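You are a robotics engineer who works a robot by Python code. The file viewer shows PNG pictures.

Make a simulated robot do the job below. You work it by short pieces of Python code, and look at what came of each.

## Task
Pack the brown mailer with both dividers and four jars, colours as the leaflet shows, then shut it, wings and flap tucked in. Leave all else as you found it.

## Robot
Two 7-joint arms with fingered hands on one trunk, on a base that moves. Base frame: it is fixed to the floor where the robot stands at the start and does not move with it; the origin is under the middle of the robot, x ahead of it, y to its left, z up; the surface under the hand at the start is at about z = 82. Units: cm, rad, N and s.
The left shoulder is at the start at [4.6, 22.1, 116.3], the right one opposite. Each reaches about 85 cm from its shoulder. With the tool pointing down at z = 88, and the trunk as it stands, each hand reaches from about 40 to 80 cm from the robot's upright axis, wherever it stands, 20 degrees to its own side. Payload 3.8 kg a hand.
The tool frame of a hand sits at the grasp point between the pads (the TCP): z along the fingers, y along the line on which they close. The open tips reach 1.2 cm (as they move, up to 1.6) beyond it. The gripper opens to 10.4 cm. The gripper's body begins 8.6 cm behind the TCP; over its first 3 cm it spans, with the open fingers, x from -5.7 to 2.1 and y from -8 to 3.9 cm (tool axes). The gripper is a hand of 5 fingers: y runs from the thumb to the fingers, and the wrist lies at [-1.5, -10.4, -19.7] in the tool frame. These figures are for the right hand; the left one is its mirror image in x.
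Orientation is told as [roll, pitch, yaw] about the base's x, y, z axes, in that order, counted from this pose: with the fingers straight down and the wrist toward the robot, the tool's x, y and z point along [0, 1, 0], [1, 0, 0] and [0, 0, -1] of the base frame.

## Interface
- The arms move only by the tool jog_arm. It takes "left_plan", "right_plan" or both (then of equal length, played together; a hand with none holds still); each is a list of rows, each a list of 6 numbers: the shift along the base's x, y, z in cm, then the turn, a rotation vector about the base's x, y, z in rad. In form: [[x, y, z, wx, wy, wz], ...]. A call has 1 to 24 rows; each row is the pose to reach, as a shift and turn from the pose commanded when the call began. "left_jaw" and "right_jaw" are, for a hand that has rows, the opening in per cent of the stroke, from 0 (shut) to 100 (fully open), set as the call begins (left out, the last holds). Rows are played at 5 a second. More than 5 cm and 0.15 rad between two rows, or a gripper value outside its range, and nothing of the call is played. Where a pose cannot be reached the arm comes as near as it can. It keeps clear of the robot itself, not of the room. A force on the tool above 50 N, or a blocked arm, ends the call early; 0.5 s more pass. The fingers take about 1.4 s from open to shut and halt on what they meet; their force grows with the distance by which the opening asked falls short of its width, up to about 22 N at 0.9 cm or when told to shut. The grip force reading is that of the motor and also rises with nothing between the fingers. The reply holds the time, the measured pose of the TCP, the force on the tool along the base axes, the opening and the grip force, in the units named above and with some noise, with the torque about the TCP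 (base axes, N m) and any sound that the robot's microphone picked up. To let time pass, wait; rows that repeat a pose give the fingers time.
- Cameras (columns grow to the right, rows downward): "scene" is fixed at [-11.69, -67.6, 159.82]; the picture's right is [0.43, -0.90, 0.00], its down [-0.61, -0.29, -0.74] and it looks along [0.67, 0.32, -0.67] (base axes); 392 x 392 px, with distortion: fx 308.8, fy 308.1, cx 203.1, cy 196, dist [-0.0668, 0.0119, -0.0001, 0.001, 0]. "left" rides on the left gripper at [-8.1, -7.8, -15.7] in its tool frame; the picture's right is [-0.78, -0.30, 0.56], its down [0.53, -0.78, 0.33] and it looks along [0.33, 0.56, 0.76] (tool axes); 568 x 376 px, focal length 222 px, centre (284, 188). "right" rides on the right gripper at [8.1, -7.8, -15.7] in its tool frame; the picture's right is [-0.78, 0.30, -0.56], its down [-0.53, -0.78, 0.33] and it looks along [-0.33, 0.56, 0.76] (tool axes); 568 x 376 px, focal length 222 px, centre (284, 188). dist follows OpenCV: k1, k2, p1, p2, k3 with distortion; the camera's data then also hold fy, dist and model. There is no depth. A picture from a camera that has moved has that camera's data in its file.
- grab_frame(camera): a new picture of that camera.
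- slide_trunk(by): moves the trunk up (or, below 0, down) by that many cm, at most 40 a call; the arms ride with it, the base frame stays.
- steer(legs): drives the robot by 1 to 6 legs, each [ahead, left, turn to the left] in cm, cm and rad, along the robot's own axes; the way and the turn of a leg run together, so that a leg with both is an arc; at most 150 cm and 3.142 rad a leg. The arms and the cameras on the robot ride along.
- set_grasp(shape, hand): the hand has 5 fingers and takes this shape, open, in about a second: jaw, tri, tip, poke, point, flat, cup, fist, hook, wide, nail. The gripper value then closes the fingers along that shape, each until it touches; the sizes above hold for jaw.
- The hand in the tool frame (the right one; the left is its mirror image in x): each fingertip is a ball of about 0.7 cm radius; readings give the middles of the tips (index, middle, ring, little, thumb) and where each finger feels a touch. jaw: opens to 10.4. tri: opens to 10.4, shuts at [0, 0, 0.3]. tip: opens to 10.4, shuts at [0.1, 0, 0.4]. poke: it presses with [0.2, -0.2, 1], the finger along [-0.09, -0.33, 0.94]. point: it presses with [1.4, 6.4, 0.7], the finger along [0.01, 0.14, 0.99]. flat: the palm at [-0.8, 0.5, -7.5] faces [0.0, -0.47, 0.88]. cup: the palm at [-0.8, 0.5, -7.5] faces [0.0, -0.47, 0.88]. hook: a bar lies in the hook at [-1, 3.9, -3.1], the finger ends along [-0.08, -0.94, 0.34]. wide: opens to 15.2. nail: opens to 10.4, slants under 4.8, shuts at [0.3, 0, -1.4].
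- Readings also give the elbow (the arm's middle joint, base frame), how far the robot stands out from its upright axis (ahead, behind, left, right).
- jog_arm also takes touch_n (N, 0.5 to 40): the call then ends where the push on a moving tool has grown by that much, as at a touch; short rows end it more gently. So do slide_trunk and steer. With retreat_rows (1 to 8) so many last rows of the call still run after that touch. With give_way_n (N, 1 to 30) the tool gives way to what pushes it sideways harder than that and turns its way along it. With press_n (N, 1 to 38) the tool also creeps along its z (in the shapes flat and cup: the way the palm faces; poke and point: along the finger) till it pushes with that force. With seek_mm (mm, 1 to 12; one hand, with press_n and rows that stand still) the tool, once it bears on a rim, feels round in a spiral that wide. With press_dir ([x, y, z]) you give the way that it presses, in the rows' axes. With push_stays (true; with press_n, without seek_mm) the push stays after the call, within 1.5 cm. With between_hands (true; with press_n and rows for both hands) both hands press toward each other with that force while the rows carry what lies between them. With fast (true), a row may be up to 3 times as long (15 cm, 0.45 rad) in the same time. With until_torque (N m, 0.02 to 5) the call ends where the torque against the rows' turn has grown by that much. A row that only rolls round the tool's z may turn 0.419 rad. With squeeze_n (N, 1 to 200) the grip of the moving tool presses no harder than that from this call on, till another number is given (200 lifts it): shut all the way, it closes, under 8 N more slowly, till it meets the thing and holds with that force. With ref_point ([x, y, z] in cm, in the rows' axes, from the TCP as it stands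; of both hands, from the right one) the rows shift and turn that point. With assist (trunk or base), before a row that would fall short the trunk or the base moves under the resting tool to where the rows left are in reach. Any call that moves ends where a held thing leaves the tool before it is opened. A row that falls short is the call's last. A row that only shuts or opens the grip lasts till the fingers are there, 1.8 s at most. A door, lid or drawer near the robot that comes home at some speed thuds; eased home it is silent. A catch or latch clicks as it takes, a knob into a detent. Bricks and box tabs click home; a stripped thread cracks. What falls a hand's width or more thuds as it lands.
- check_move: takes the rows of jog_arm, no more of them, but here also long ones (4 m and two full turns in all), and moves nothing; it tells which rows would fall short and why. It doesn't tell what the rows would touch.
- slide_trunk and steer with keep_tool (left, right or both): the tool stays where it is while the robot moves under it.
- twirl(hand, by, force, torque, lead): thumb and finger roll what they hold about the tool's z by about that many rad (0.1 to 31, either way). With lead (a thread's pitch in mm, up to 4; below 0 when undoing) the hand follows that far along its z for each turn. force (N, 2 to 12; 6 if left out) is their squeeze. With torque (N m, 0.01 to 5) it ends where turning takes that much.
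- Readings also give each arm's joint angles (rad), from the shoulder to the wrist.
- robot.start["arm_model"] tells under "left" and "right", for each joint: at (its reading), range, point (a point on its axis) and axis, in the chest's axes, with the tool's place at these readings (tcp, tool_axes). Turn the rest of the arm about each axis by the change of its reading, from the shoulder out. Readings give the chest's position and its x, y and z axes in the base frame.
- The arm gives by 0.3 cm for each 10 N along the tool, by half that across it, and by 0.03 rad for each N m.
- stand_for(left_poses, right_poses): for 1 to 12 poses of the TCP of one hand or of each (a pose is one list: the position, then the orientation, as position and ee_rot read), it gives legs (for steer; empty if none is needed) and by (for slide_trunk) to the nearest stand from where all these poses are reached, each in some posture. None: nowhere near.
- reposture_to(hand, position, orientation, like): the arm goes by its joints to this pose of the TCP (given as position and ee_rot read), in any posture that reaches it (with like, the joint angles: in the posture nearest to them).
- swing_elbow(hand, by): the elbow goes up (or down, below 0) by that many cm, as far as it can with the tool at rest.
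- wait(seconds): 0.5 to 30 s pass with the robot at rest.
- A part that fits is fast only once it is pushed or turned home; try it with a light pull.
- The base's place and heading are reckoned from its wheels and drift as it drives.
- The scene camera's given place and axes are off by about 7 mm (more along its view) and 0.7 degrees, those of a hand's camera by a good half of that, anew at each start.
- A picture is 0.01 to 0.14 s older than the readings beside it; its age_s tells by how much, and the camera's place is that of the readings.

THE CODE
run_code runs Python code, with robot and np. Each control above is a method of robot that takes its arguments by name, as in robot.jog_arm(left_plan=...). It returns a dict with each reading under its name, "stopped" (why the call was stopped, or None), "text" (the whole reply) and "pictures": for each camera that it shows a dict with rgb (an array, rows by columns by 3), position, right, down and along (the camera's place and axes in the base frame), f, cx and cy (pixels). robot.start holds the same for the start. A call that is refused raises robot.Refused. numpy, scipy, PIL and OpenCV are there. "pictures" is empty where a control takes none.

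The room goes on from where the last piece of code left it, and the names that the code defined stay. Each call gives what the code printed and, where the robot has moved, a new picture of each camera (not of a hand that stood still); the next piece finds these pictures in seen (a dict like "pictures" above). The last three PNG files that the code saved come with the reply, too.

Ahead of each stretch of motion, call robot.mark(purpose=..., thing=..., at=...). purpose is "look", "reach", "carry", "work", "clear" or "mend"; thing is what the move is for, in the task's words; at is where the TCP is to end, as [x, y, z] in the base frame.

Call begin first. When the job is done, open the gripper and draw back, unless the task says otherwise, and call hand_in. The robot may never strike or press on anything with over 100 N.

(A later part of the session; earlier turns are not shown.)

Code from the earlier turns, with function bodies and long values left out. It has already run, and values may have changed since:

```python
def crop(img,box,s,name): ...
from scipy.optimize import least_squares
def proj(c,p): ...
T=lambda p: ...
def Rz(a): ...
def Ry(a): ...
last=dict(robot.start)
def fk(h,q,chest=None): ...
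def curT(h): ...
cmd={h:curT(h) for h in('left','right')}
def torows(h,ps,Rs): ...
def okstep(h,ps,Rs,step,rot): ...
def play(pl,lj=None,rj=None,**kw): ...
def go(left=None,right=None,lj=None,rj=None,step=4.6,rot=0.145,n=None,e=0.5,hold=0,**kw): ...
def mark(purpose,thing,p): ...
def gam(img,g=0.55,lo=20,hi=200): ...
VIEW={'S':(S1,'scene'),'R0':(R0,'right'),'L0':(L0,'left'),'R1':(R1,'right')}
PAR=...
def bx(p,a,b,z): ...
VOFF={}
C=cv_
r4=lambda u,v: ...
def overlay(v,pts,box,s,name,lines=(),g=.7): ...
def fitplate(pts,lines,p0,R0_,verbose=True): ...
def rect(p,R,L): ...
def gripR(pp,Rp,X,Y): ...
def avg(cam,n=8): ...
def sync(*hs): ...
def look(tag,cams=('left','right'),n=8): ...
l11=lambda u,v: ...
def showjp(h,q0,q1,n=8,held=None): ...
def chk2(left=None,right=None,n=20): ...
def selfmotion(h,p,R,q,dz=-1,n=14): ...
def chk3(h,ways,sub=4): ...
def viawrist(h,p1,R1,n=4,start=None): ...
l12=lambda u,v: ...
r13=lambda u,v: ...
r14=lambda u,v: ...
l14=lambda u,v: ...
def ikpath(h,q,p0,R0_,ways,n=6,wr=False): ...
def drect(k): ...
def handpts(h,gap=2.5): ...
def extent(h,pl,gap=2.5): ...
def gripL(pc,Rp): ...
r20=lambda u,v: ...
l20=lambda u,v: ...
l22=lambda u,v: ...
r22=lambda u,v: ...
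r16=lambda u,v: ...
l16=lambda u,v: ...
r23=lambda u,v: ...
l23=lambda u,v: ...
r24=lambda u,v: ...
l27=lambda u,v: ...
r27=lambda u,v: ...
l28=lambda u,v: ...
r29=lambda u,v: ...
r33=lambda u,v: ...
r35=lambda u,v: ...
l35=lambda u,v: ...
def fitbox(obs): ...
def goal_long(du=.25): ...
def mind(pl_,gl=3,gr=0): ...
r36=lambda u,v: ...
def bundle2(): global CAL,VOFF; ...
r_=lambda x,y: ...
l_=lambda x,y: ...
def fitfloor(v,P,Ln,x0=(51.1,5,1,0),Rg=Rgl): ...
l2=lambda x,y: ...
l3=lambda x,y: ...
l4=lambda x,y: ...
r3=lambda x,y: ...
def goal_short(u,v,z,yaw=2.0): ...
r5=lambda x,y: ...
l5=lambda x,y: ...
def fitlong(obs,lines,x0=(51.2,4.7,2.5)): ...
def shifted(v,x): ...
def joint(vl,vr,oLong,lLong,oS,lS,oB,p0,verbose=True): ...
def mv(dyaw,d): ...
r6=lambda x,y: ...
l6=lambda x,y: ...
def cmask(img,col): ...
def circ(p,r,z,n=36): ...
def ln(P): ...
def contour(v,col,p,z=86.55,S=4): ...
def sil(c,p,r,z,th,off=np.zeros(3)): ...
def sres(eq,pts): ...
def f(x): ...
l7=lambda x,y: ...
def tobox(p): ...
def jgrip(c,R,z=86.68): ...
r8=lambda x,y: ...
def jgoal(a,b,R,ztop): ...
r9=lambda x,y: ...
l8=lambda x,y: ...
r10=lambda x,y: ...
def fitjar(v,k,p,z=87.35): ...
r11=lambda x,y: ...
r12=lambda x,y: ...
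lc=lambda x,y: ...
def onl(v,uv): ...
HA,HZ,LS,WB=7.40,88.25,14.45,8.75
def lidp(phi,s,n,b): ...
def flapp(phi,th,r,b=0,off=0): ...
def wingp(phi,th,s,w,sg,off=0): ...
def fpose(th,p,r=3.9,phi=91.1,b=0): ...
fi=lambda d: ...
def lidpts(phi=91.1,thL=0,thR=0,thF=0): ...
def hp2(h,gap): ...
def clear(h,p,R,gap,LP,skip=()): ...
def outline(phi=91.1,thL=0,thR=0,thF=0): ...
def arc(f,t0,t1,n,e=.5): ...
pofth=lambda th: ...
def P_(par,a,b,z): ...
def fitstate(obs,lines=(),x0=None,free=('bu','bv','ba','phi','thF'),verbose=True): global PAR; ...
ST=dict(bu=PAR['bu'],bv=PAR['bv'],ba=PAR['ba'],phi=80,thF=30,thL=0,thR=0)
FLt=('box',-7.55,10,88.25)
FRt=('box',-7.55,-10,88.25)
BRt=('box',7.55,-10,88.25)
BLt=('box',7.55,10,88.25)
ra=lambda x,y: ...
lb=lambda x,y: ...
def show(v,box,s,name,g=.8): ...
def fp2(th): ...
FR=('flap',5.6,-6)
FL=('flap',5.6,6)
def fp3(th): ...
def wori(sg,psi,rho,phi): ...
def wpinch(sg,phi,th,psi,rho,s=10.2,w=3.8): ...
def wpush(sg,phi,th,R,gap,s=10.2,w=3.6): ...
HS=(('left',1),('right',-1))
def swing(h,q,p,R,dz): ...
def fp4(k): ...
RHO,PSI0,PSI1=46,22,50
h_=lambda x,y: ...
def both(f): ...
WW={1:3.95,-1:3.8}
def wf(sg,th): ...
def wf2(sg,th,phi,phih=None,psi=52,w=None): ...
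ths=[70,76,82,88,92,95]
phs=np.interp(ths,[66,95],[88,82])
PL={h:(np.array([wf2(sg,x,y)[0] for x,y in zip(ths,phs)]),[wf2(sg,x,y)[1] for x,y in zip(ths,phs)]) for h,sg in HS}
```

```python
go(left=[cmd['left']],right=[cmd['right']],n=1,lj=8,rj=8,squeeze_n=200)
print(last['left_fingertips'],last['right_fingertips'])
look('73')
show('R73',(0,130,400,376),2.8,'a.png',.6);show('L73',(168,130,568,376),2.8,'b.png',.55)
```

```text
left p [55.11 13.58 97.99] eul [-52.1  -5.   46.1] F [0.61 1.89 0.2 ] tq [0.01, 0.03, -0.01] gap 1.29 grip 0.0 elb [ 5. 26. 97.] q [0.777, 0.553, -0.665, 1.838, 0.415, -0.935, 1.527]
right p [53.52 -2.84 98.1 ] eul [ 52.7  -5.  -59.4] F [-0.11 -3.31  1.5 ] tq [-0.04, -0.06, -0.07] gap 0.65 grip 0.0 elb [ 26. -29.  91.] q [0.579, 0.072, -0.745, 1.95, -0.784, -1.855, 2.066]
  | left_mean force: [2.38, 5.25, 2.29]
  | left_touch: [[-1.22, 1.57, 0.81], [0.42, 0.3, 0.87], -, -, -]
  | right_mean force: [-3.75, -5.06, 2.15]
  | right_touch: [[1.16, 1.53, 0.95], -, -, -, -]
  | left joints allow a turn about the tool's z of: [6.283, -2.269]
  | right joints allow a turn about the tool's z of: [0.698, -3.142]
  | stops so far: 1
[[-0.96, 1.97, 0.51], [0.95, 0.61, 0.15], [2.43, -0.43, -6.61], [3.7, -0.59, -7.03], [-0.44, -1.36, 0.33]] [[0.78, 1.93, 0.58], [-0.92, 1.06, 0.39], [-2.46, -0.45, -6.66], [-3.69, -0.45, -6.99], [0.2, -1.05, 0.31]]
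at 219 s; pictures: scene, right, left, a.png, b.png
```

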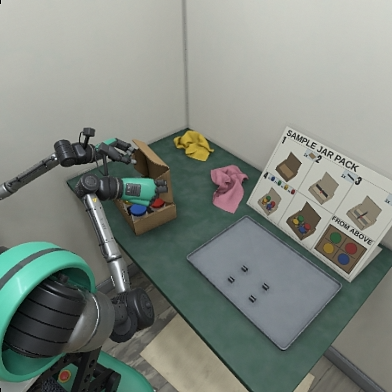

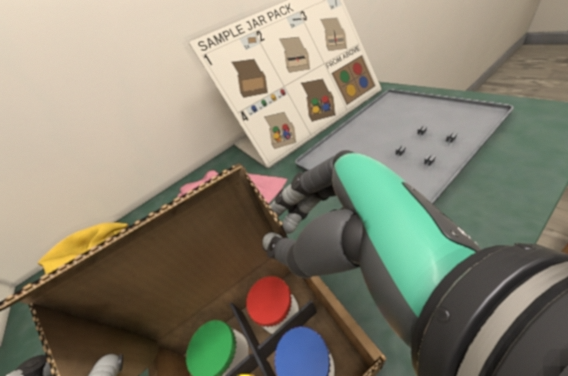

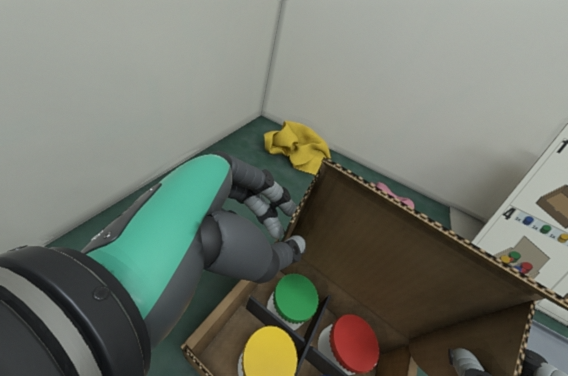

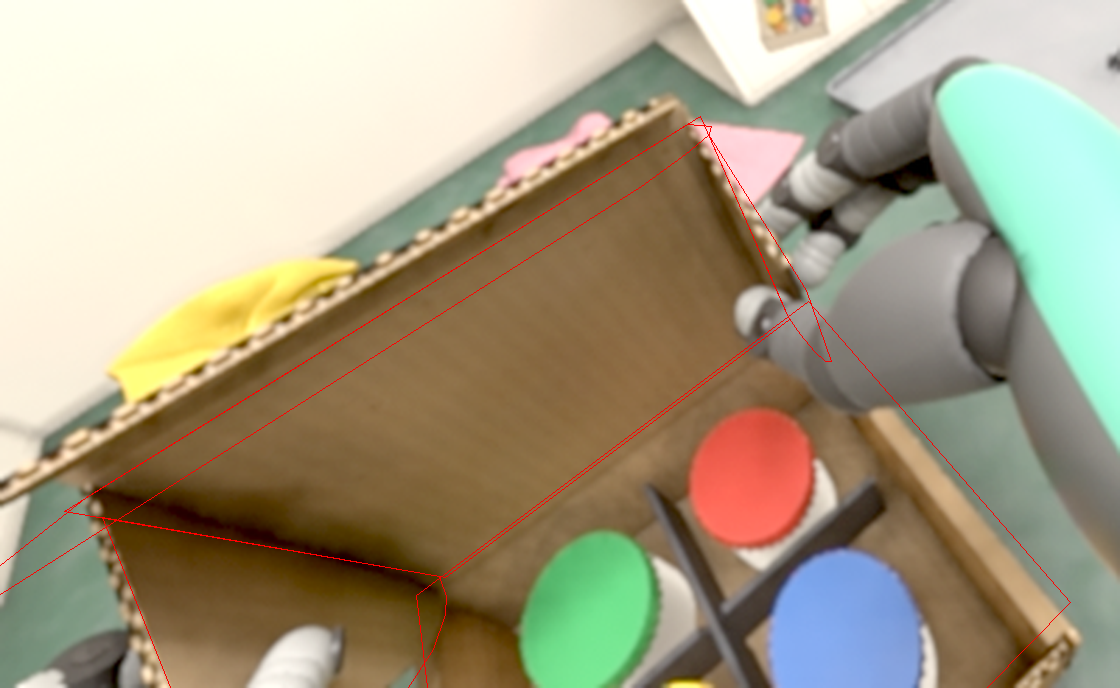

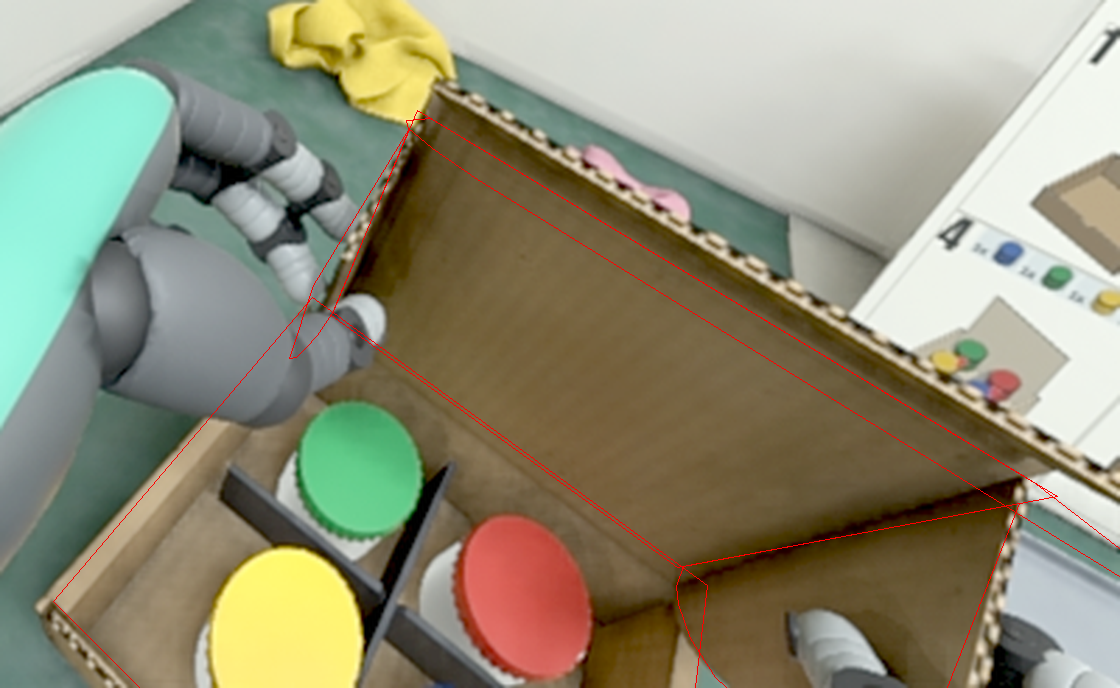

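```python
rc=lambda x,y:(x/2.8,130+y/2.8);lc=lambda x,y:(168+x/2.8,130+y/2.8)
ST.update(phi=86,thL=92,thR=92)
fitstate([('R73',FRt,rc(1083,637)),('L73',FLt,lc(36,608)),('R73',('wl',13.6,0),rc(90,487)),('L73',('wr',13.6,0),lc(1025,482)),('L73',('lid',0.3,0,-8.75),lc(676,585)),('R73',('lid',0.3,0,8.75),rc(438,588))],
 [('L73',FL,FR,lc(600,168)),('L73',FL,FR,lc(1100,466)),('R73',FL,FR,rc(500,195)),('R73',FL,FR,rc(50,458)),('R73',BRt,FRt,rc(890,408)),('L73',BLt,FLt,lc(205,420)),
  ('R73',('wl',13.6,0),('wl',11.75,5.4),rc(150,680)),('L73',('wr',13.6,0),('wr',11.75,5.4),lc(980,680)),('L73',('wl',13.6,0),('wl',11.75,5.4),lc(350,255)),('R73',('wr',13.6,0),('wr',11.75,5.4),rc(782,262)),('L73',('wl',13.6,0),('wl',11.75,5.4),lc(412,140)),('R73',('wr',13.6,0),('wr',11.75,5.4),rc(703,145))],
 free=('bu','bv','ba','phi','thL','thR','thF'))
show('R73',(0,130,400,376),2.8,'a.png',.6);show('L73',(168,130,568,376),2.8,'b.png',.55)
for h,sg in HS:
    pm,Rm=curT(h);ft=np.array(last[h+'_fingertips']);th=ST['thL' if sg>0 else 'thR']
    for i in(0,1,4):
        s=least_squares(lambda x:wingp(ST['phi'],th,x[0],x[1],sg,x[2])-(pm+Rm@ft[i]),[10,3.9,0]);print(h,i,s.x)
print(cmd)
```

```text
{'bu': 51.81, 'bv': 5.91, 'ba': -7.48, 'phi': 87.68, 'thF': 48.96, 'thL': 95.71, 'thR': 90.68} [ 0.8  0.2 -1.1 -0.2  4.3  0.4 -3.4 -0.1  0.5 -0.5  1.  -0.1 -0.4 -0.3  0.5  0.2  1.4 -1.1  1.2 -1.2 -6.5  4.6 -2.9  2.6]
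left 0 [10.47  2.73  0.52]
left 1 [9.15 4.69 0.58]
left 4 [ 9.98  5.3  -1.62]
right 0 [10.38  2.23  0.65]
right 1 [9.13 3.67 0.8 ]
right 4 [ 9.92  4.53 -1.29]
{'left': (array([55.11, 13.58, 97.99]), array([[-0.4 ,  0.69,  0.61],
       [ 0.48,  0.72, -0.51],
       [-0.79,  0.09, -0.61]])), 'right': (array([53.59, -2.75, 98.  ]), array([[ 0.49,  0.52,  0.7 ],
       [ 0.38, -0.85,  0.37],
       [ 0.79,  0.09, -0.61]]))}
at 219 s; pictures: a.png, b.png
```

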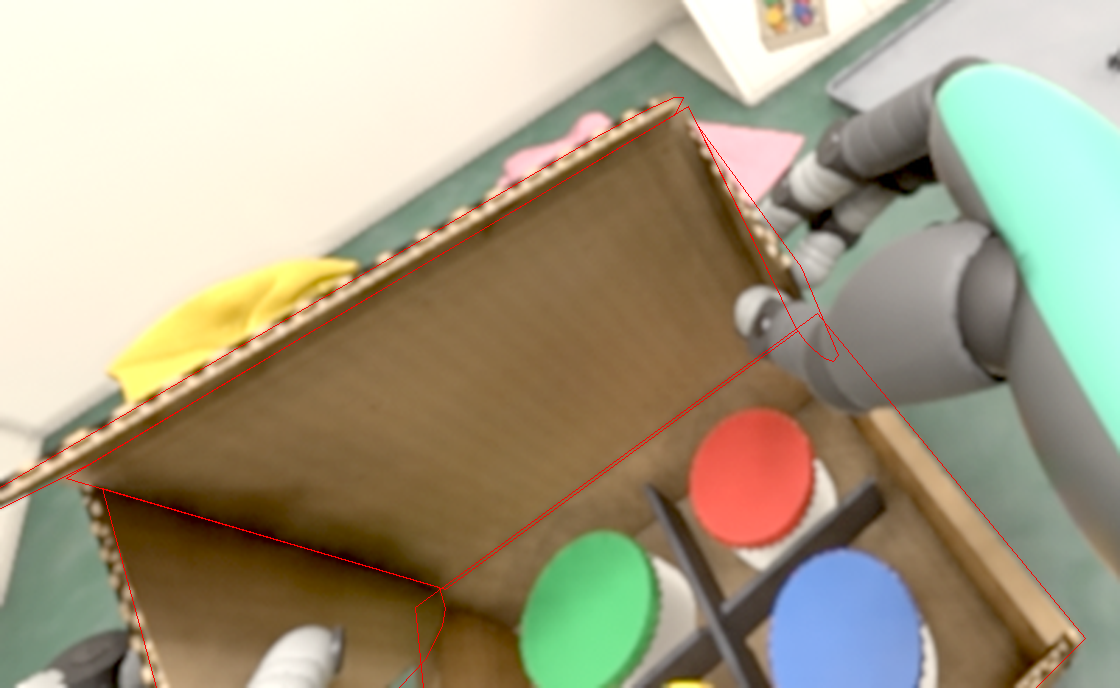

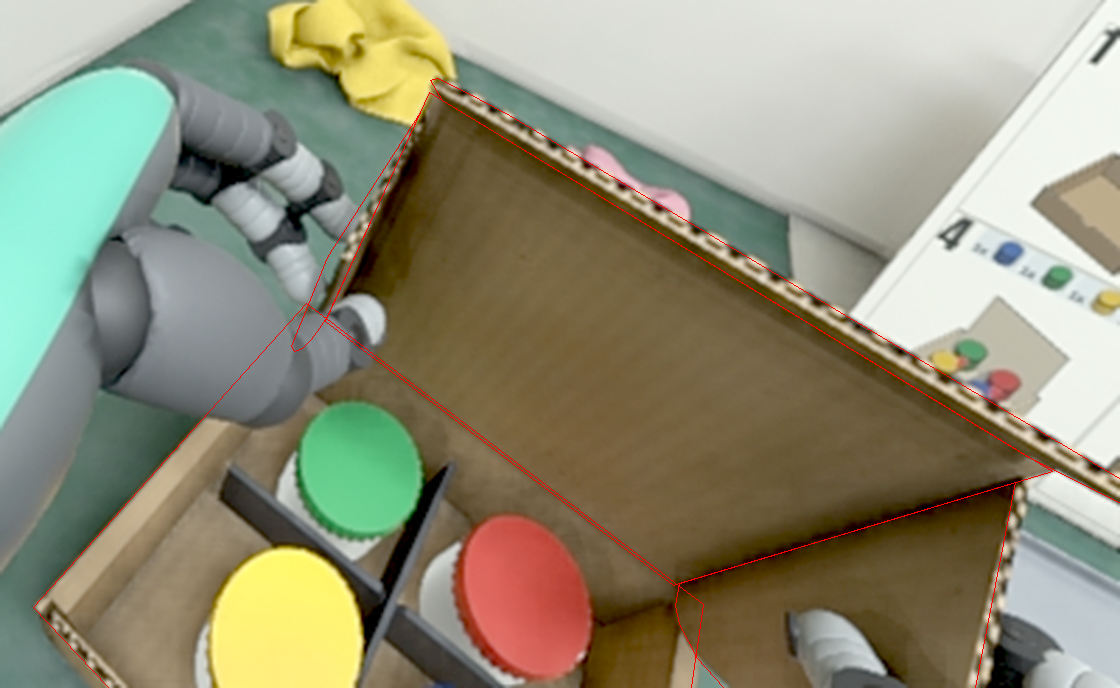

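```python
def fitstate2(obs,lines=(),free=('bu','bv','ba','phi','thL','thR','thF'),sd=.25,verbose=True):
    st=dict(ST);vs=sorted({o[0] for o in list(obs)+list(lines)});nf=len(free)
    for v in vs: VOFF.pop(v,None)
    def setx(x):
        st.update(zip(free,x[:nf]));PAR.update(bu=st['bu'],bv=st['bv'],ba=st['ba'])
        for i,v in enumerate(vs): VOFF[v]=x[nf+3*i:nf+3*i+3]
    def pt(k):
        if k[0]=='box': return bx(PAR,*k[1:])
        if k[0]=='lid': return lidp(st['phi'],*k[1:])
        if k[0]=='flap': return flapp(st['phi'],st['thF'],*k[1:])
        if k[0]=='wl': return wingp(st['phi'],st['thL'],k[1],k[2],1,*k[3:])
        if k[0]=='wr': return wingp(st['phi'],st['thR'],k[1],k[2],-1,*k[3:])
    def f(x):
        setx(x);e=[];cs={v:C(v) for v in vs}
        for v,k,uv in obs: e+=list(proj(cs[v],pt(k))-uv)
        for v,k1,k2,uv in lines:
            a_=proj(cs[v],pt(k1));b_=proj(cs[v],pt(k2));tt=(b_-a_)/np.linalg.norm(b_-a_);d=np.array(uv)-a_;e.append(tt[0]*d[1]-tt[1]*d[0])
        return np.r_[e,x[nf:]/sd*.6]
    s=least_squares(f,[st[k] for k in free]+[0]*3*len(vs),loss='soft_l1');setx(s.x);ST.update(st)
    if verbose: print({k:round(float(v),2) for k,v in ST.items()},{v:VOFF[v] for v in vs},s.fun[:-3*len(vs)].round(1),'sd',(np.sqrt(np.diag(np.linalg.pinv(s.jac.T@s.jac)))*.6)[:nf])
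WL=(('wl',13.6,0),('wl',11.75,5.4));WR=(('wr',13.6,0),('wr',11.75,5.4))
fitstate2([('R73',FRt,rc(1083,637)),('L73',FLt,lc(36,608)),('R73',('wl',13.6,0),rc(90,487)),('L73',('wr',13.6,0),lc(1022,482)),('L73',('lid',0.3,0,-8.75),lc(676,585)),('R73',('lid',0.3,0,8.75),rc(438,588)),('R73',('wr',11.75,5.4),rc(786,266)),('L73',('wl',11.75,5.4),lc(346,260))],
 [('L73',FL,FR,lc(600,168)),('L73',FL,FR,lc(1100,466)),('R73',FL,FR,rc(500,195)),('R73',FL,FR,rc(50,458)),('R73',BRt,FRt,rc(890,408)),('L73',BLt,FLt,lc(205,420)),
  ('R73',*WL,rc(150,680)),('L73',*WR,lc(980,680)),('L73',*WL,lc(412,140)),('R73',*WR,rc(703,145))])
show('R73',(0,130,400,376),2.8,'a.png',.6);show('L73',(168,130,568,376),2.8,'b.png',.55)
for h,sg in HS:
    pm,Rm=curT(h);ft=np.array(last[h+'_fingertips']);th=ST['thL' if sg>0 else 'thR'];o=VOFF[h[0].upper()+'73']
    for i in(0,1,4):
        s=least_squares(lambda x:wingp(ST['phi'],th,x[0],x[1],sg,x[2])-(pm+o+Rm@ft[i]),[10,3.9,0]);print(h,i,s.x)
```

```text
{'bu': 51.84, 'bv': 5.92, 'ba': -7.43, 'phi': 88.19, 'thF': 51.19, 'thL': 98.29, 'thR': 92.43} {'L73': array([ 0.  ,  0.17, -0.07]), 'R73': array([-0.  , -0.17, -0.12])} [-0.6  1.1  0.6  0.5  0.2  0.   0.6 -1.2  2.3 -0.2 -1.2  0.7  0.5  0.4 -1.  -0.4 -0.5 -0.4  0.7  0.3  0.1  0.2  0.7 -0.2 -0.4  0.3] sd [0.18 0.2  0.11 0.19 0.5  0.46 0.41]
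left 0 [10.38  2.81  0.81]
left 1 [9.04 4.77 0.96]
left 4 [ 9.87  5.48 -1.2 ]
right 0 [10.25  2.31  0.9 ]
right 1 [8.99 3.74 1.09]
right 4 [ 9.76  4.67 -0.97]
at 219 s; pictures: a.png, b.png
```

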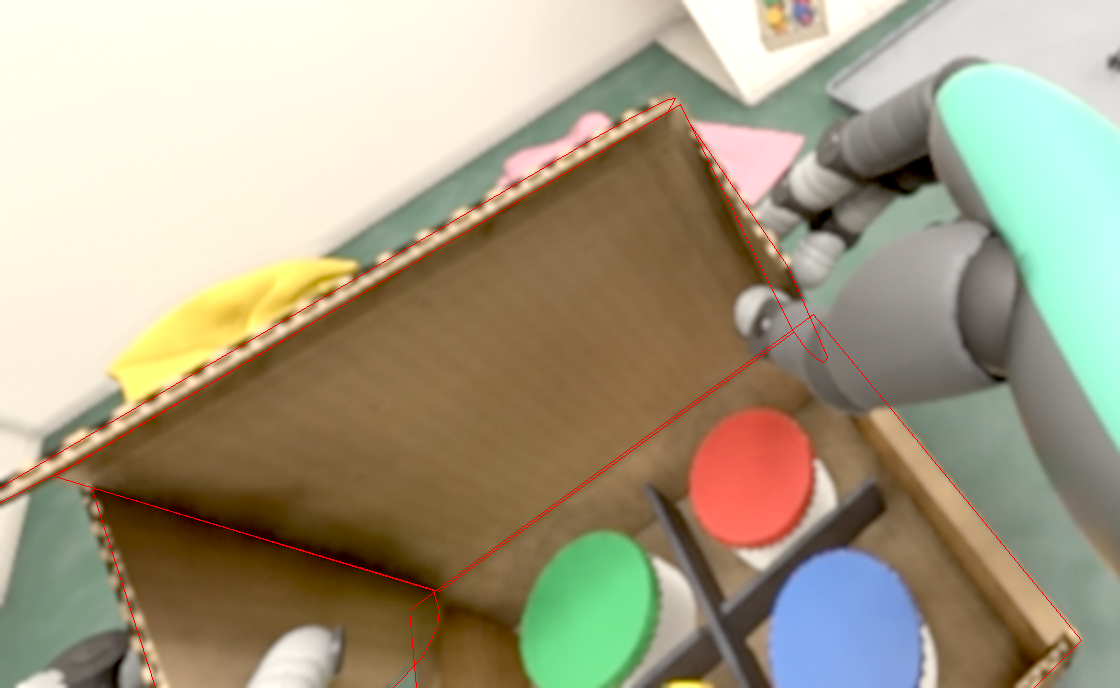

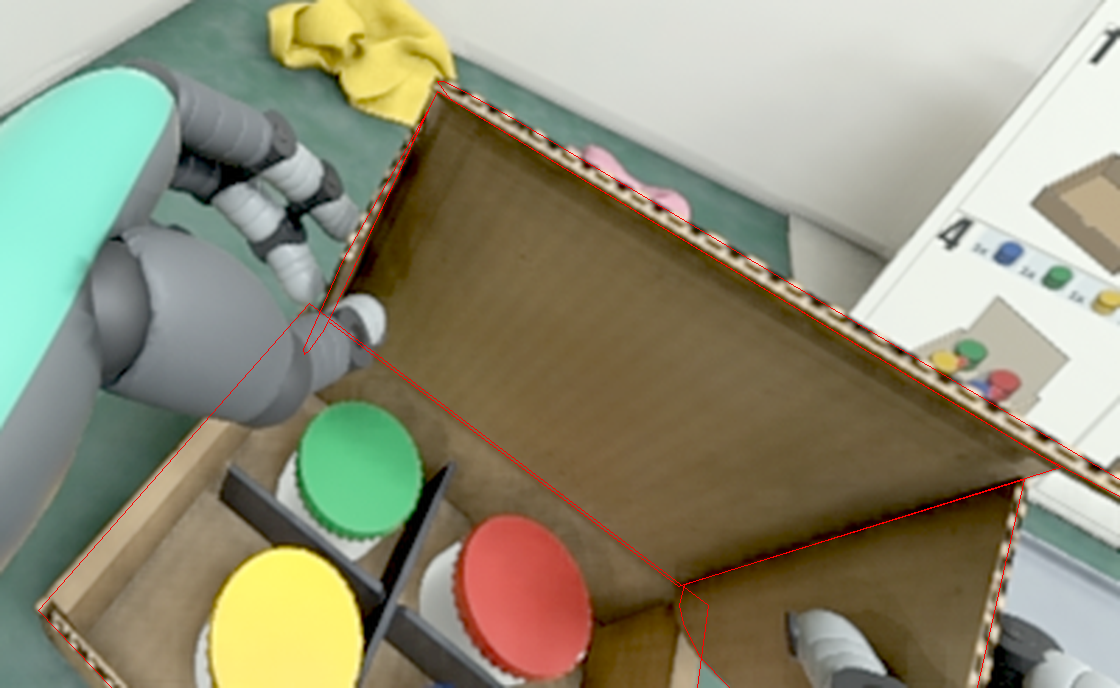

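```python
pr,Rr=cmd['right']
go(left=[cmd['left']],right=[(pr+Rz(PAR['ba'])@np.array([0,.2,0]),Rr)],n=1,hold=3,lj=0,rj=0,squeeze_n=5)
print(last['left_fingertips'],last['right_fingertips'])
look('74')
show('R74',(0,130,400,376),2.8,'a.png',.6);show('L74',(168,130,568,376),2.8,'b.png',.55)
```

```text
left p [55.14 13.85 97.87] eul [-52.   -5.   46.6] F [0.43 5.62 0.6 ] tq [-0.01, -0.01, 0.18] gap 1.2 grip 5.4 elb [ 5. 26. 97.] q [0.777, 0.553, -0.661, 1.838, 0.41, -0.941, 1.531]
right p [53.57 -2.77 98.01] eul [ 52.4  -5.  -59.7] F [ 0.12 -6.15  0.6 ] tq [-0.04, -0.01, -0.18] gap 0.4 grip 4.6 elb [ 26. -28.  91.] q [0.583, 0.066, -0.745, 1.941, -0.785, -1.859, 2.07]
  | left_mean force: [2.6, 4.85, -0.02]
  | left_touch: [[-1.32, 1.99, 1.14], [0.53, 0.74, 1.1], -, -, [0.26, -0.52, -0.2]]
  | right_mean force: [-2.51, -4.95, 0.58]
  | right_touch: [[1.18, 1.1, 0.68], [-0.51, 0.48, 1.11], -, -, [-0.1, -0.85, -0.96]]
  | left joints allow a turn about the tool's z of: [6.283, -2.269]
  | right joints allow a turn about the tool's z of: [0.698, -3.142]
  | stops so far: 1
[[-0.96, 2.12, 0.44], [0.88, 1.0, 0.23], [2.5, -0.67, -6.18], [3.59, -0.78, -6.69], [-0.15, -0.87, 0.2]] [[0.95, 1.36, 0.46], [-0.95, 0.78, 0.41], [-2.5, -0.68, -6.2], [-3.58, -0.84, -6.76], [0.1, -0.8, 0.27]]
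at 220 s; pictures: scene, a.png, b.png
```

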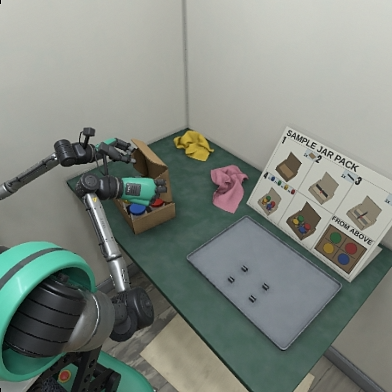

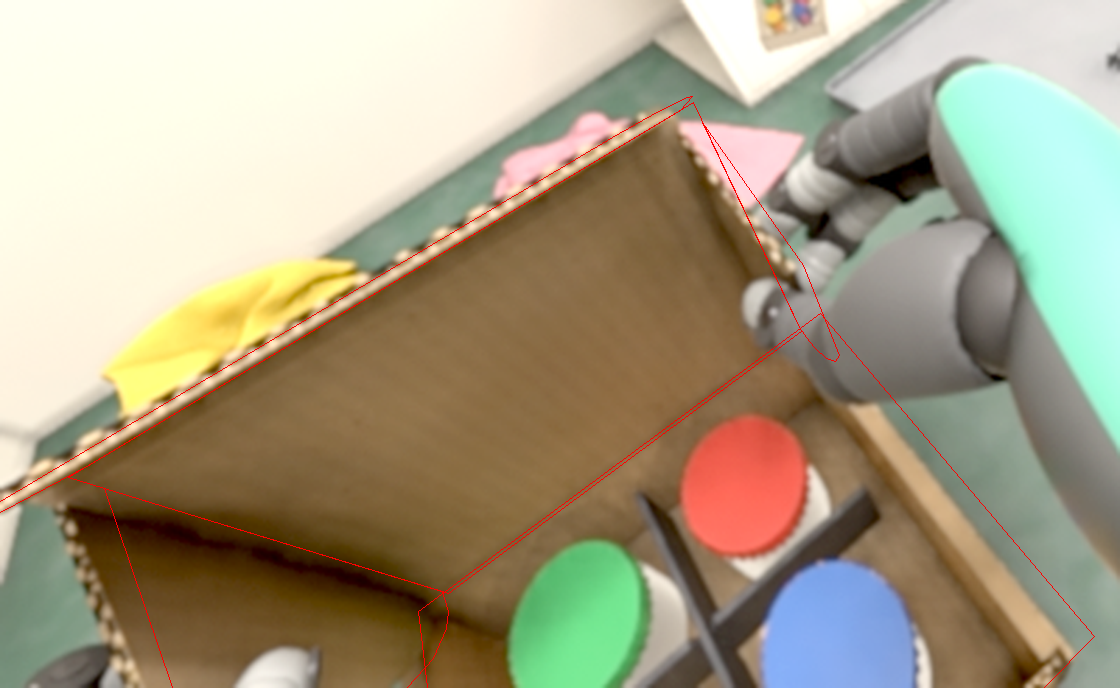

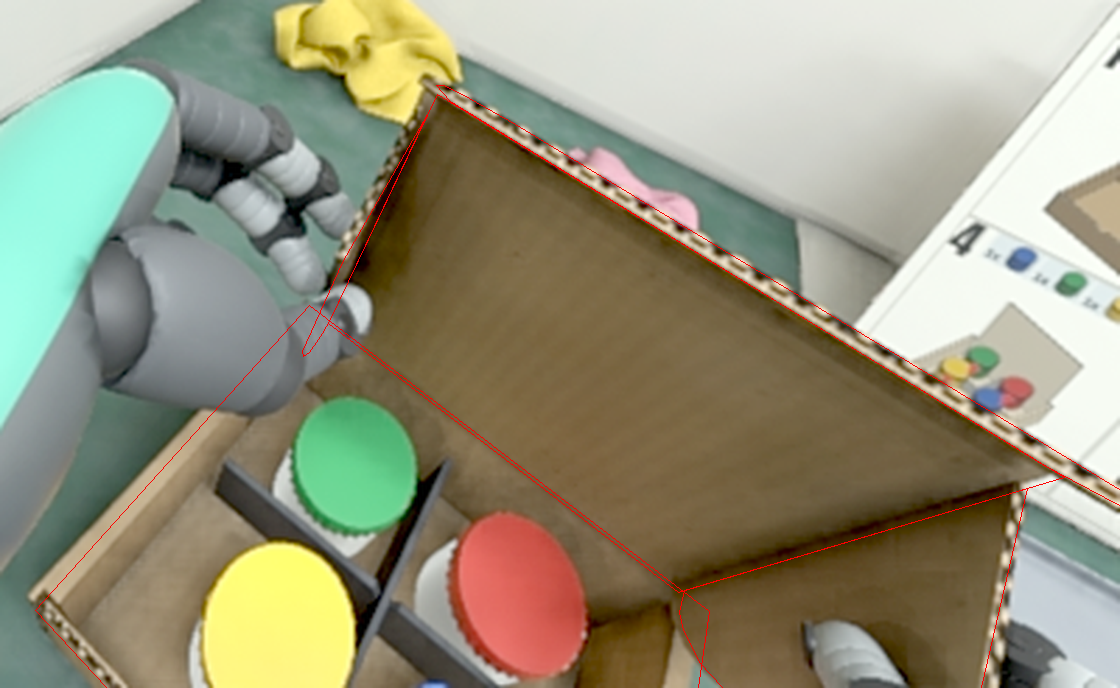

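```python
fitstate2([('R74',FRt,rc(1073,655)),('L74',FLt,lc(28,600)),('R74',('wl',13.6,0),rc(57,505)),('L74',('wr',13.6,0),lc(1017,485)),('L74',('lid',0.3,0,-8.75),lc(672,586)),('R74',('lid',0.3,0,8.75),rc(427,597)),('R74',('wr',11.75,5.4),rc(786,270)),('L74',('wl',11.75,5.4),lc(336,262))],
 [('L74',FL,FR,lc(600,177)),('L74',FL,FR,lc(1100,488)),('R74',FL,FR,rc(500,205)),('R74',FL,FR,rc(50,466)),('R74',BRt,FRt,rc(880,408)),('L74',BLt,FLt,lc(200,410)),
  ('R74',*WL,rc(127,680)),('L74',*WR,lc(992,680)),('L74',*WL,lc(405,135)),('R74',*WR,rc(690,148))])
show('R74',(0,130,400,376),2.8,'a.png',.6);show('L74',(168,130,568,376),2.8,'b.png',.55)
def tipsw(tag):
  for h,sg in HS:
    pm,Rm=curT(h);ft=np.array(last[h+'_fingertips']);th=ST['thL' if sg>0 else 'thR'];o=VOFF[h[0].upper()+tag]
    print(h,[least_squares(lambda x:wingp(ST['phi'],th,x[0],x[1],sg,x[2])-(pm+o+Rm@ft[i]),[10,3.9,0]).x for i in(0,1,4)])
tipsw('74')
def lower(h,dphi,frac,piv=(0,.3,.4)):
    pc,Rc=cmd[h];o=VOFF.get(h[0].upper()+TAG,0);H=bx(PAR,HA,0,HZ)-o;Q=lambda d:Rz(PAR['ba'])@Ry(-d)@Rz(-PAR['ba'])
    piv=np.array(piv);R=Q(dphi*frac)@Rc;return H+Q(dphi)@(pc+Rc@piv-H)-R@piv,R
TAG='74'
for frac in(.4,.6,.8):
    W={}
    for h,sg in HS:
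        q=np.array(last[h+'_joint angles']);p0,R0c=cmd[h];W[h]=([],[])
        for d in(25,40,50):
            w=lower(h,d,frac);q,info=ikpath(h,q,p0,R0c,[w]);p0,R0c=w;pts=fk(h,q)[2];W[h][0].append(p0);W[h][1].append(R0c)
            print(frac,d,h,p0,q.round(1),{k:float(info[k]) for k in('err','ev','j6','mg')},clear(h,p0,R0c,1,{'flap':lidpts(88-d,95,95,51)['flap']}),'el',T(pts[3]).round(), 'wr',T(pts[5]).round())
    print(mind(W,1,1))
```

```text
{'bu': 51.95, 'bv': 6.52, 'ba': -7.78, 'phi': 87.69, 'thF': 51.89, 'thL': 100.96, 'thR': 87.57} {'L74': array([ 0.11,  0.23, -0.1 ]), 'R74': array([-0.11, -0.23, -0.21])} [-0.3 -0.3 -0.6 -0.2  1.1  0.2  0.4 -0.   1.4  0.1 -2.6  1.2  1.7  0.3  0.7 -0.9 -1.6  0.1  1.1 -0.  -1.4  0.5 -0.1 -0.6 -0.4  0.5] sd [0.19 0.22 0.09 0.18 0.51 0.57 0.41]
left [array([10.31,  2.67,  0.84]), array([8.96, 4.34, 1.11]), array([ 9.65,  5.3 , -0.67])]
right [array([10.26,  2.69,  0.82]), array([8.79, 3.99, 1.15]), array([ 9.59,  4.49, -0.5 ])]
0.4 25 left [51.57 14.06 95.04] [ 0.5  0.6 -0.6  1.9  0.2 -0.7  1.6] {'err': 0.0, 'ev': 26.0, 'j6': 0.66, 'mg': 0.57} (3.3, 'fing', 'flap') el [-1. 25. 94.] wr [ 30.  17. 101.]
0.4 40 left [50.16 14.26 92.63] [ 0.3  0.6 -0.5  1.9  0.1 -0.5  1.7] {'err': 0.0, 'ev': 25.0, 'j6': 0.46, 'mg': 0.57} (3.0, 'fing', 'flap') el [-4. 23. 92.] wr [28. 18. 97.]
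0.4 50 left [49.58 14.34 90.86] [ 0.2  0.5 -0.5  1.9 -0.  -0.3  1.7] {'err': 0.0, 'ev': 23.0, 'j6': 0.31, 'mg': 0.59} (2.4, 'thumb', 'flap') el [-5. 21. 91.] wr [28. 18. 93.]
0.4 25 right [50.07 -2.07 95.28] [ 0.5  0.1 -0.9  1.9 -1.  -1.8  2.2] {'err': 0.0, 'ev': -29.0, 'j6': 1.81, 'mg': 0.17} (4.0, 'thumb', 'flap') el [ 24. -31.  89.] wr [ 29.  -1. 102.]
0.4 40 right [48.6  -1.87 93.01] [ 0.5  0.2 -1.   1.9 -1.1 -1.8  2.4] {'err': 0.0, 'ev': -31.0, 'j6': 1.79, 'mg': 0.2} (2.7, 'thumb', 'flap') el [ 23. -32.  89.] wr [27. -1. 97.]
0.4 50 right [47.96 -1.78 91.31] [ 0.4  0.2 -1.1  1.8 -1.1 -1.8  2.5] {'err': 0.0, 'ev': -32.0, 'j6': 1.77, 'mg': 0.22} (1.8, 'thumb', 'flap') el [ 23. -33.  89.] wr [26. -0. 94.]
[5.1 5.1 5.1]
0.6 25 left [51.56 14.07 95.  ] [ 0.4  0.6 -0.5  1.9  0.1 -0.5  1.6] {'err': 0.0, 'ev': 26.0, 'j6': 0.54, 'mg': 0.58} (3.5, 'fing', 'flap') el [-2. 24. 93.] wr [30. 18. 99.]
0.6 40 left [50.15 14.26 92.56] [ 0.2  0.5 -0.4  1.9 -0.  -0.3  1.6] {'err': 0.0, 'ev': 23.0, 'j6': 0.25, 'mg': 0.59} (3.2, 'fing', 'flap') el [-5. 20. 90.] wr [28. 18. 94.]
0.6 50 left [49.58 14.34 90.77] [ 0.2  0.4 -0.4  1.8 -0.1 -0.   1.6] {'err': 0.0, 'ev': 20.0, 'j6': 0.04, 'mg': 0.65} (3.1, 'fing', 'flap') el [-5. 17. 89.] wr [28. 18. 89.]
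0.6 25 right [50.06 -2.07 95.24] [ 0.5  0.2 -1.   1.9 -1.  -1.8  2.3] {'err': 0.0, 'ev': -29.0, 'j6': 1.78, 'mg': 0.18} (4.0, 'fing', 'flap') el [ 24. -32.  89.] wr [ 28.  -1. 100.]
0.6 40 right [48.59 -1.87 92.94] [ 0.5  0.2 -1.1  1.8 -1.2 -1.8  2.5] {'err': 0.0, 'ev': -32.0, 'j6': 1.77, 'mg': 0.23} (3.8, 'thumb', 'flap') el [ 24. -33.  89.] wr [26. -0. 94.]
0.6 50 right [47.96 -1.78 91.22] [ 0.5  0.2 -1.1  1.7 -1.3 -1.8  2.6] {'err': 0.0, 'ev': -33.0, 'j6': 1.76, 'mg': 0.24} (3.3, 'thumb', 'flap') el [ 24. -33.  89.] wr [26. -0. 90.]
[5.1 5.1 5.1]
0.8 25 left [51.56 14.07 94.96] [ 0.4  0.5 -0.5  1.9  0.1 -0.4  1.6] {'err': 0.0, 'ev': 26.0, 'j6': 0.42, 'mg': 0.6} (3.8, 'fing', 'flap') el [-2. 22. 92.] wr [30. 18. 98.]
0.8 40 left [50.15 14.26 92.5 ] [ 0.2  0.4 -0.4  1.8 -0.1 -0.   1.6] {'err': 0.0, 'ev': 21.0, 'j6': 0.04, 'mg': 0.62} (3.6, 'fing', 'flap') el [-5. 17. 89.] wr [28. 18. 90.]
0.8 50 left [49.59 14.33 90.69] [ 0.1  0.3 -0.3  1.6 -0.1  0.2  1.5] {'err': 0.0, 'ev': 16.0, 'j6': 0.01, 'mg': 0.66} (3.5, 'fing', 'flap') el [-4. 14. 88.] wr [28. 18. 85.]
0.8 25 right [50.05 -2.07 95.2 ] [ 0.5  0.2 -1.   1.9 -1.1 -1.8  2.4] {'err': 0.0, 'ev': -29.0, 'j6': 1.76, 'mg': 0.18} (4.0, 'fing', 'flap') el [ 25. -32.  89.] wr [28. -1. 98.]
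0.8 40 right [48.59 -1.87 92.87] [ 0.5  0.2 -1.1  1.7 -1.3 -1.8  2.5] {'err': 0.0, 'ev': -33.0, 'j6': 1.76, 'mg': 0.25} (4.0, 'fing', 'flap') el [ 24. -33.  89.] wr [26. -0. 91.]
0.8 50 right [47.98 -1.78 91.14] [ 0.5  0.2 -1.2  1.6 -1.4 -1.8  2.7] {'err': 0.0, 'ev': -33.0, 'j6': 1.76, 'mg': 0.23} (4.0, 'fing', 'flap') el [ 24. -33.  89.] wr [26. -0. 86.]
[5.1 5.1 5.1]
at 220 s; pictures: a.png, b.png
```

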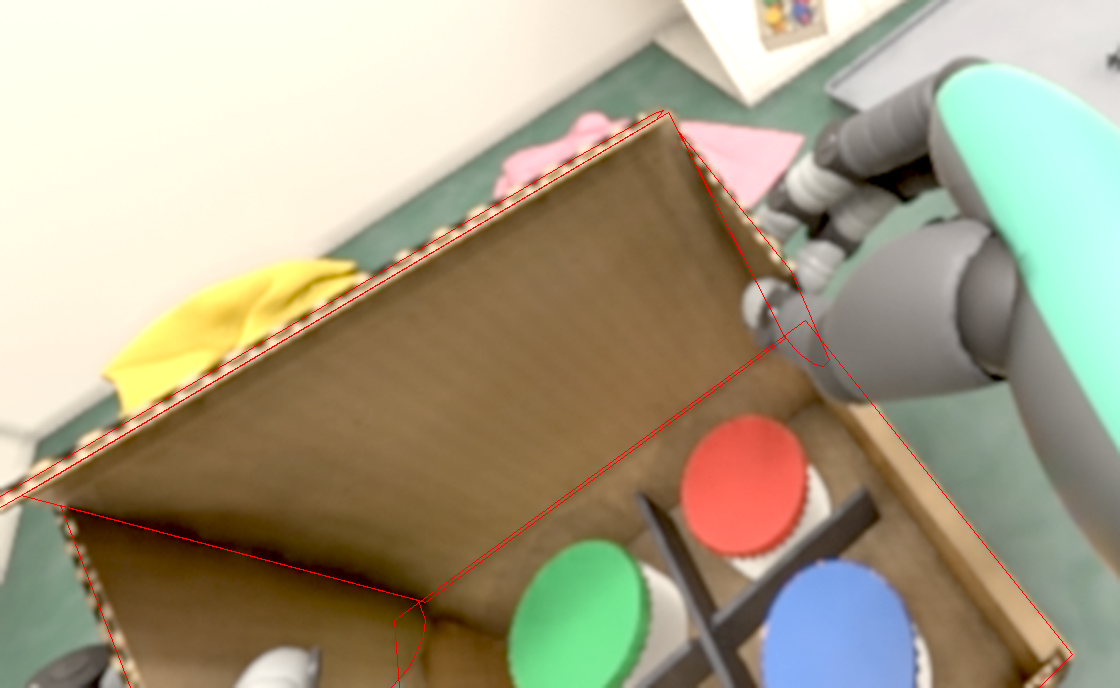

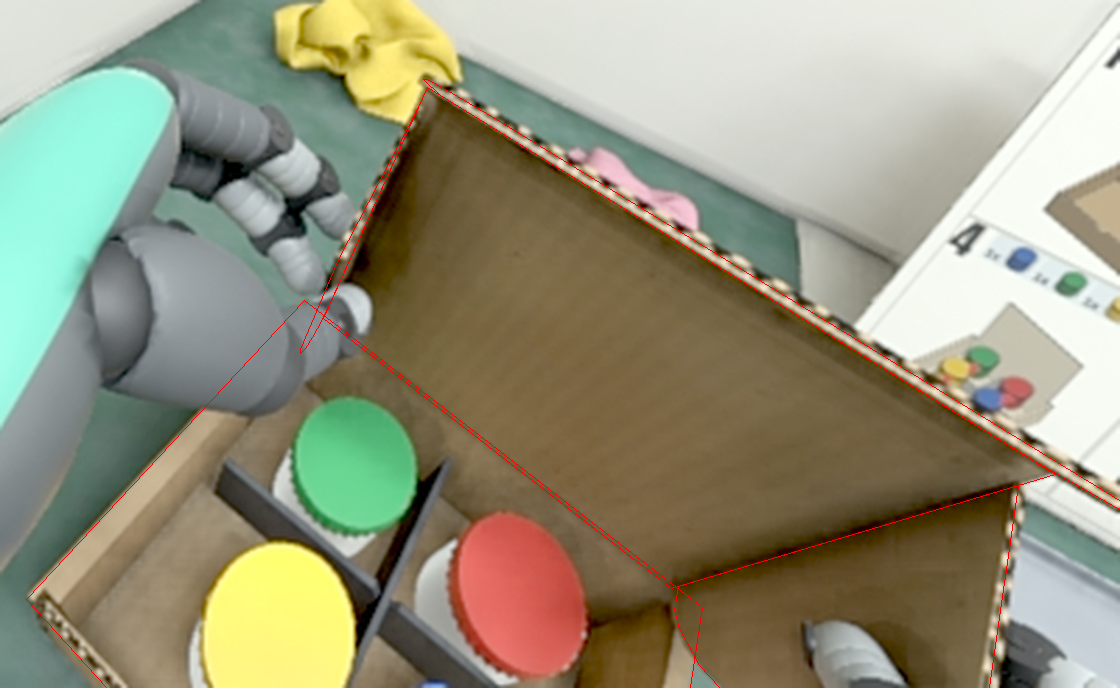

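```python
def lowplan(ds,frac,adj):
    PL={}
    for h,sg in HS:
        ps,Rs=[],[]
        for d,k in ds:
            p,R=lower(h,d,frac);ps.append(p+Rz(PAR['ba'])@np.array([0,adj[h][0]*k,0]));Rs.append(Rz(adj[h][1]*k)@R)
        PL[h]=(np.array(ps),Rs)
    return PL
PL=lowplan([(2,.05),(5,.25),(8.5,.55),(12,.8),(15,.95),(17,1)],.5,{'left':(0.0,-2.5),'right':(.6,-3)})
print(mind(PL,1,1),robot.check_move(**{h+'_plan':torows(h,*PL[h]) for h in PL})['text'].split('\n')[0])
mark('work','lid',PL['left'][0][-1])
play(PL)
print(last['left_fingertips'],last['right_fingertips'])
look('75');ST.update(phi=72,thL=99,thR=95)
show('R75',(0,100,400,376),2.8,'a.png',.6);show('L75',(168,100,568,376),2.8,'b.png',.55)
```

```text
[5.1 4.9 4.7 4.6 4.5 4.4] every row is in reach
left p [52.53 14.23 96.35] eul [-59.4 -10.   45.2] F [-0.6   7.79  3.  ] tq [-0.08, -0.06, 0.32] gap 1.19 grip 4.8 elb [ 1. 26. 95.] q [0.583, 0.637, -0.597, 1.913, 0.347, -0.675, 1.553]
right p [51.   -1.69 96.55] eul [ 59.4 -10.2 -63.6] F [-0.5  -9.02  4.  ] tq [-0.05, -0.15, -0.31] gap 0.5 grip 5.2 elb [ 25. -29.  90.] q [0.548, 0.077, -0.894, 1.885, -0.963, -1.871, 2.222]
  | left_touch: [[-1.35, 2.13, 1.19], [0.5, 0.65, 1.11], -, -, [0.06, -0.45, -0.05]]
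  | right_touch: [[1.13, 1.42, 0.87], [-0.45, 0.62, 1.21], -, -, [-0.07, -0.82, -1.03]]
  | left joints allow a turn about the tool's z of: [5.934, -2.443]
  | right joints allow a turn about the tool's z of: [0.698, -6.283]
  | stops so far: 1
[[-0.87, 2.13, 0.33], [0.88, 0.96, 0.29], [2.48, -0.53, -6.38], [3.71, -0.64, -6.9], [-0.2, -0.79, 0.32]] [[0.82, 1.64, 0.52], [-0.86, 0.91, 0.35], [-2.47, -0.48, -6.47], [-3.58, -0.59, -6.86], [0.1, -0.8, 0.27]]
at 222 s; pictures: scene, right, left, a.png, b.png
```

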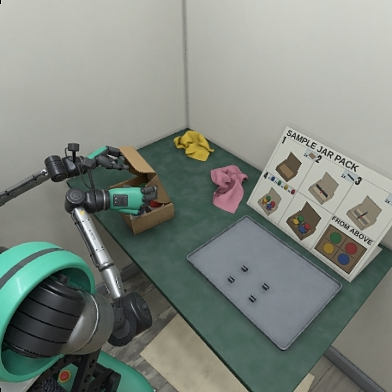

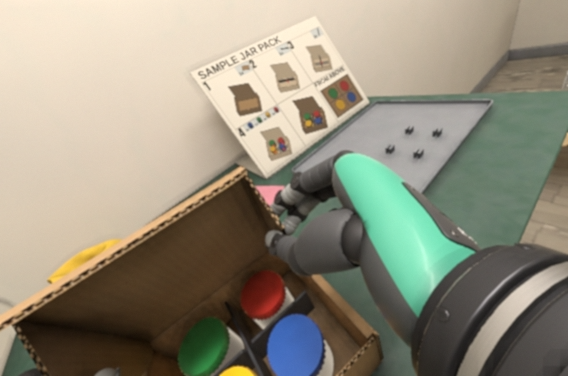

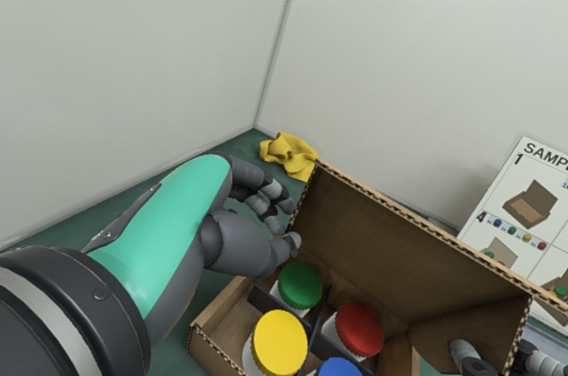

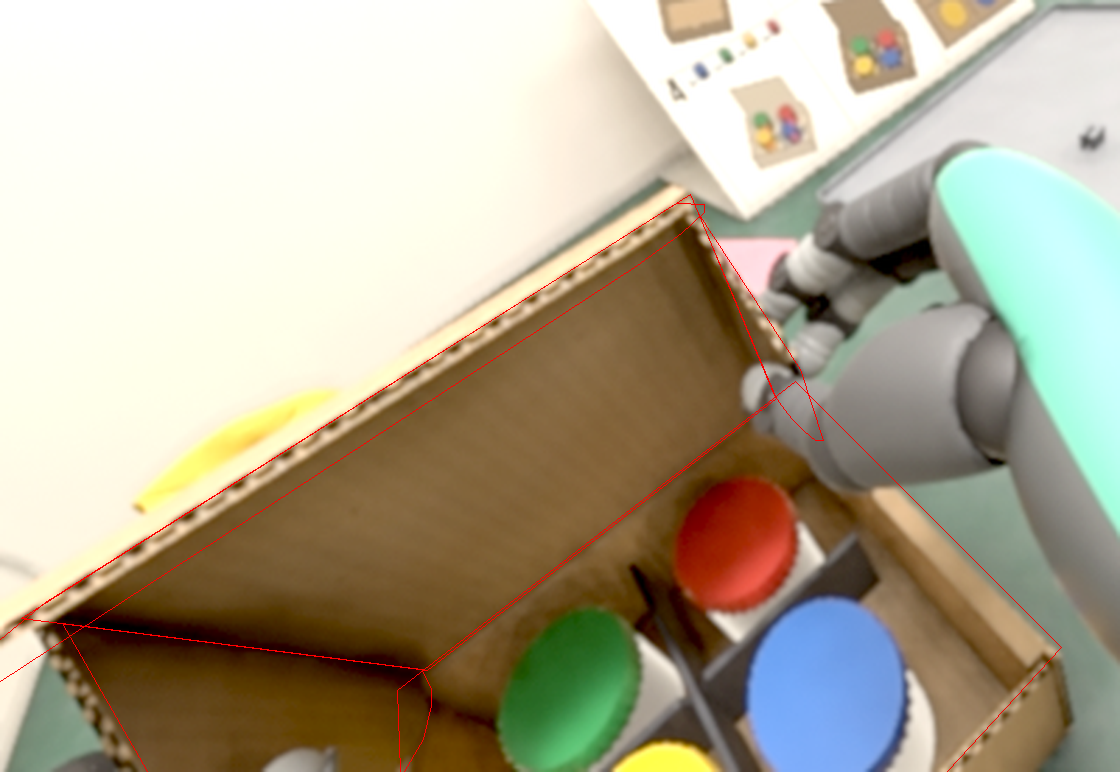

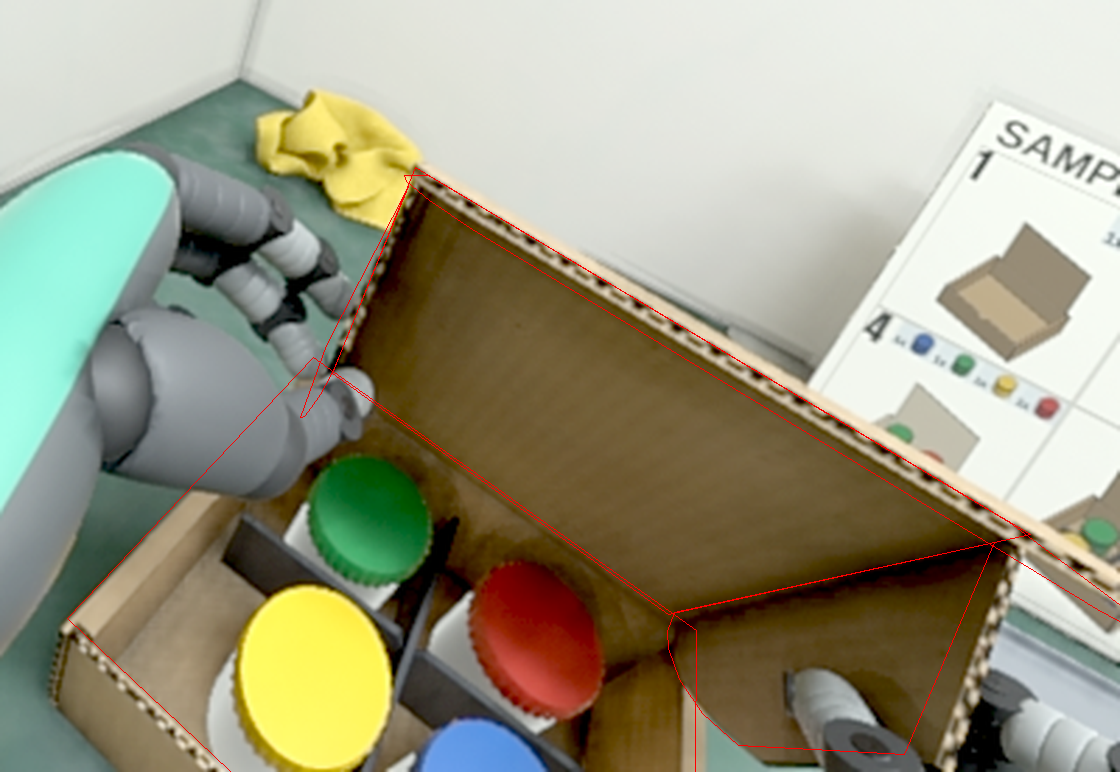

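```python
rd=lambda x,y:(x/2.8,100+y/2.8);ld=lambda x,y:(168+x/2.8,100+y/2.8)
fitstate2([('R75',FRt,rd(1061,655)),('L75',FLt,ld(59,629)),('R75',('wl',13.6,0),rd(45,628)),('L75',('wr',13.6,0),ld(1017,548)),('L75',('lid',0.3,0,-8.75),ld(672,620)),('R75',('lid',0.3,0,8.75),rd(418,675)),('R75',('wr',11.75,5.4),rd(790,360)),('L75',('wl',11.75,5.4),ld(338,358)),('L75',('wr',6.3,5.4),ld(765,762))],
 [('L75',FL,FR,ld(600,285)),('L75',FL,FR,ld(1100,583)),('R75',FL,FR,rd(500,325)),('R75',FL,FR,rd(50,610)),('R75',BRt,FRt,rd(895,490)),('L75',BLt,FLt,ld(190,490)),
  ('R75',*WL,rd(125,765)),('L75',*WR,ld(945,765)),('L75',*WL,ld(405,215)),('R75',*WR,rd(705,235))])
show('R75',(0,100,400,376),2.8,'a.png',.6);show('L75',(168,100,568,376),2.8,'b.png',.55);tipsw('75')
crop(gam(VIEW['L75'][0]['rgb'],.5),(380,300,470,376),10,'c.png')
```

```text
{'bu': 51.68, 'bv': 6.57, 'ba': -7.69, 'phi': 72.97, 'thF': 50.55, 'thL': 101.07, 'thR': 92.47} {'L75': array([ 0.14,  0.21, -0.18]), 'R75': array([-0.14, -0.21, -0.15])} [-0.5 -0.2  1.   1.2 -1.2 -1.1 -0.6 -0.1  2.9  0.6 -1.3  0.4  2.4  0.7 -0.  -3.2 -1.3  1.1  0.5  0.1  0.1 -0.7  0.5  1.   0.5 -0.2 -1.5 -0. ] sd [0.2  0.21 0.12 0.22 0.59 0.5  0.51]
left [array([10.13,  2.72,  0.87]), array([8.92, 4.43, 1.05]), array([ 9.69,  5.25, -0.67])]
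right [array([10.1 ,  2.64,  0.64]), array([9.01, 4.11, 0.87]), array([ 9.74,  4.68, -0.86])]
at 222 s; pictures: a.png, b.png, c.png
```

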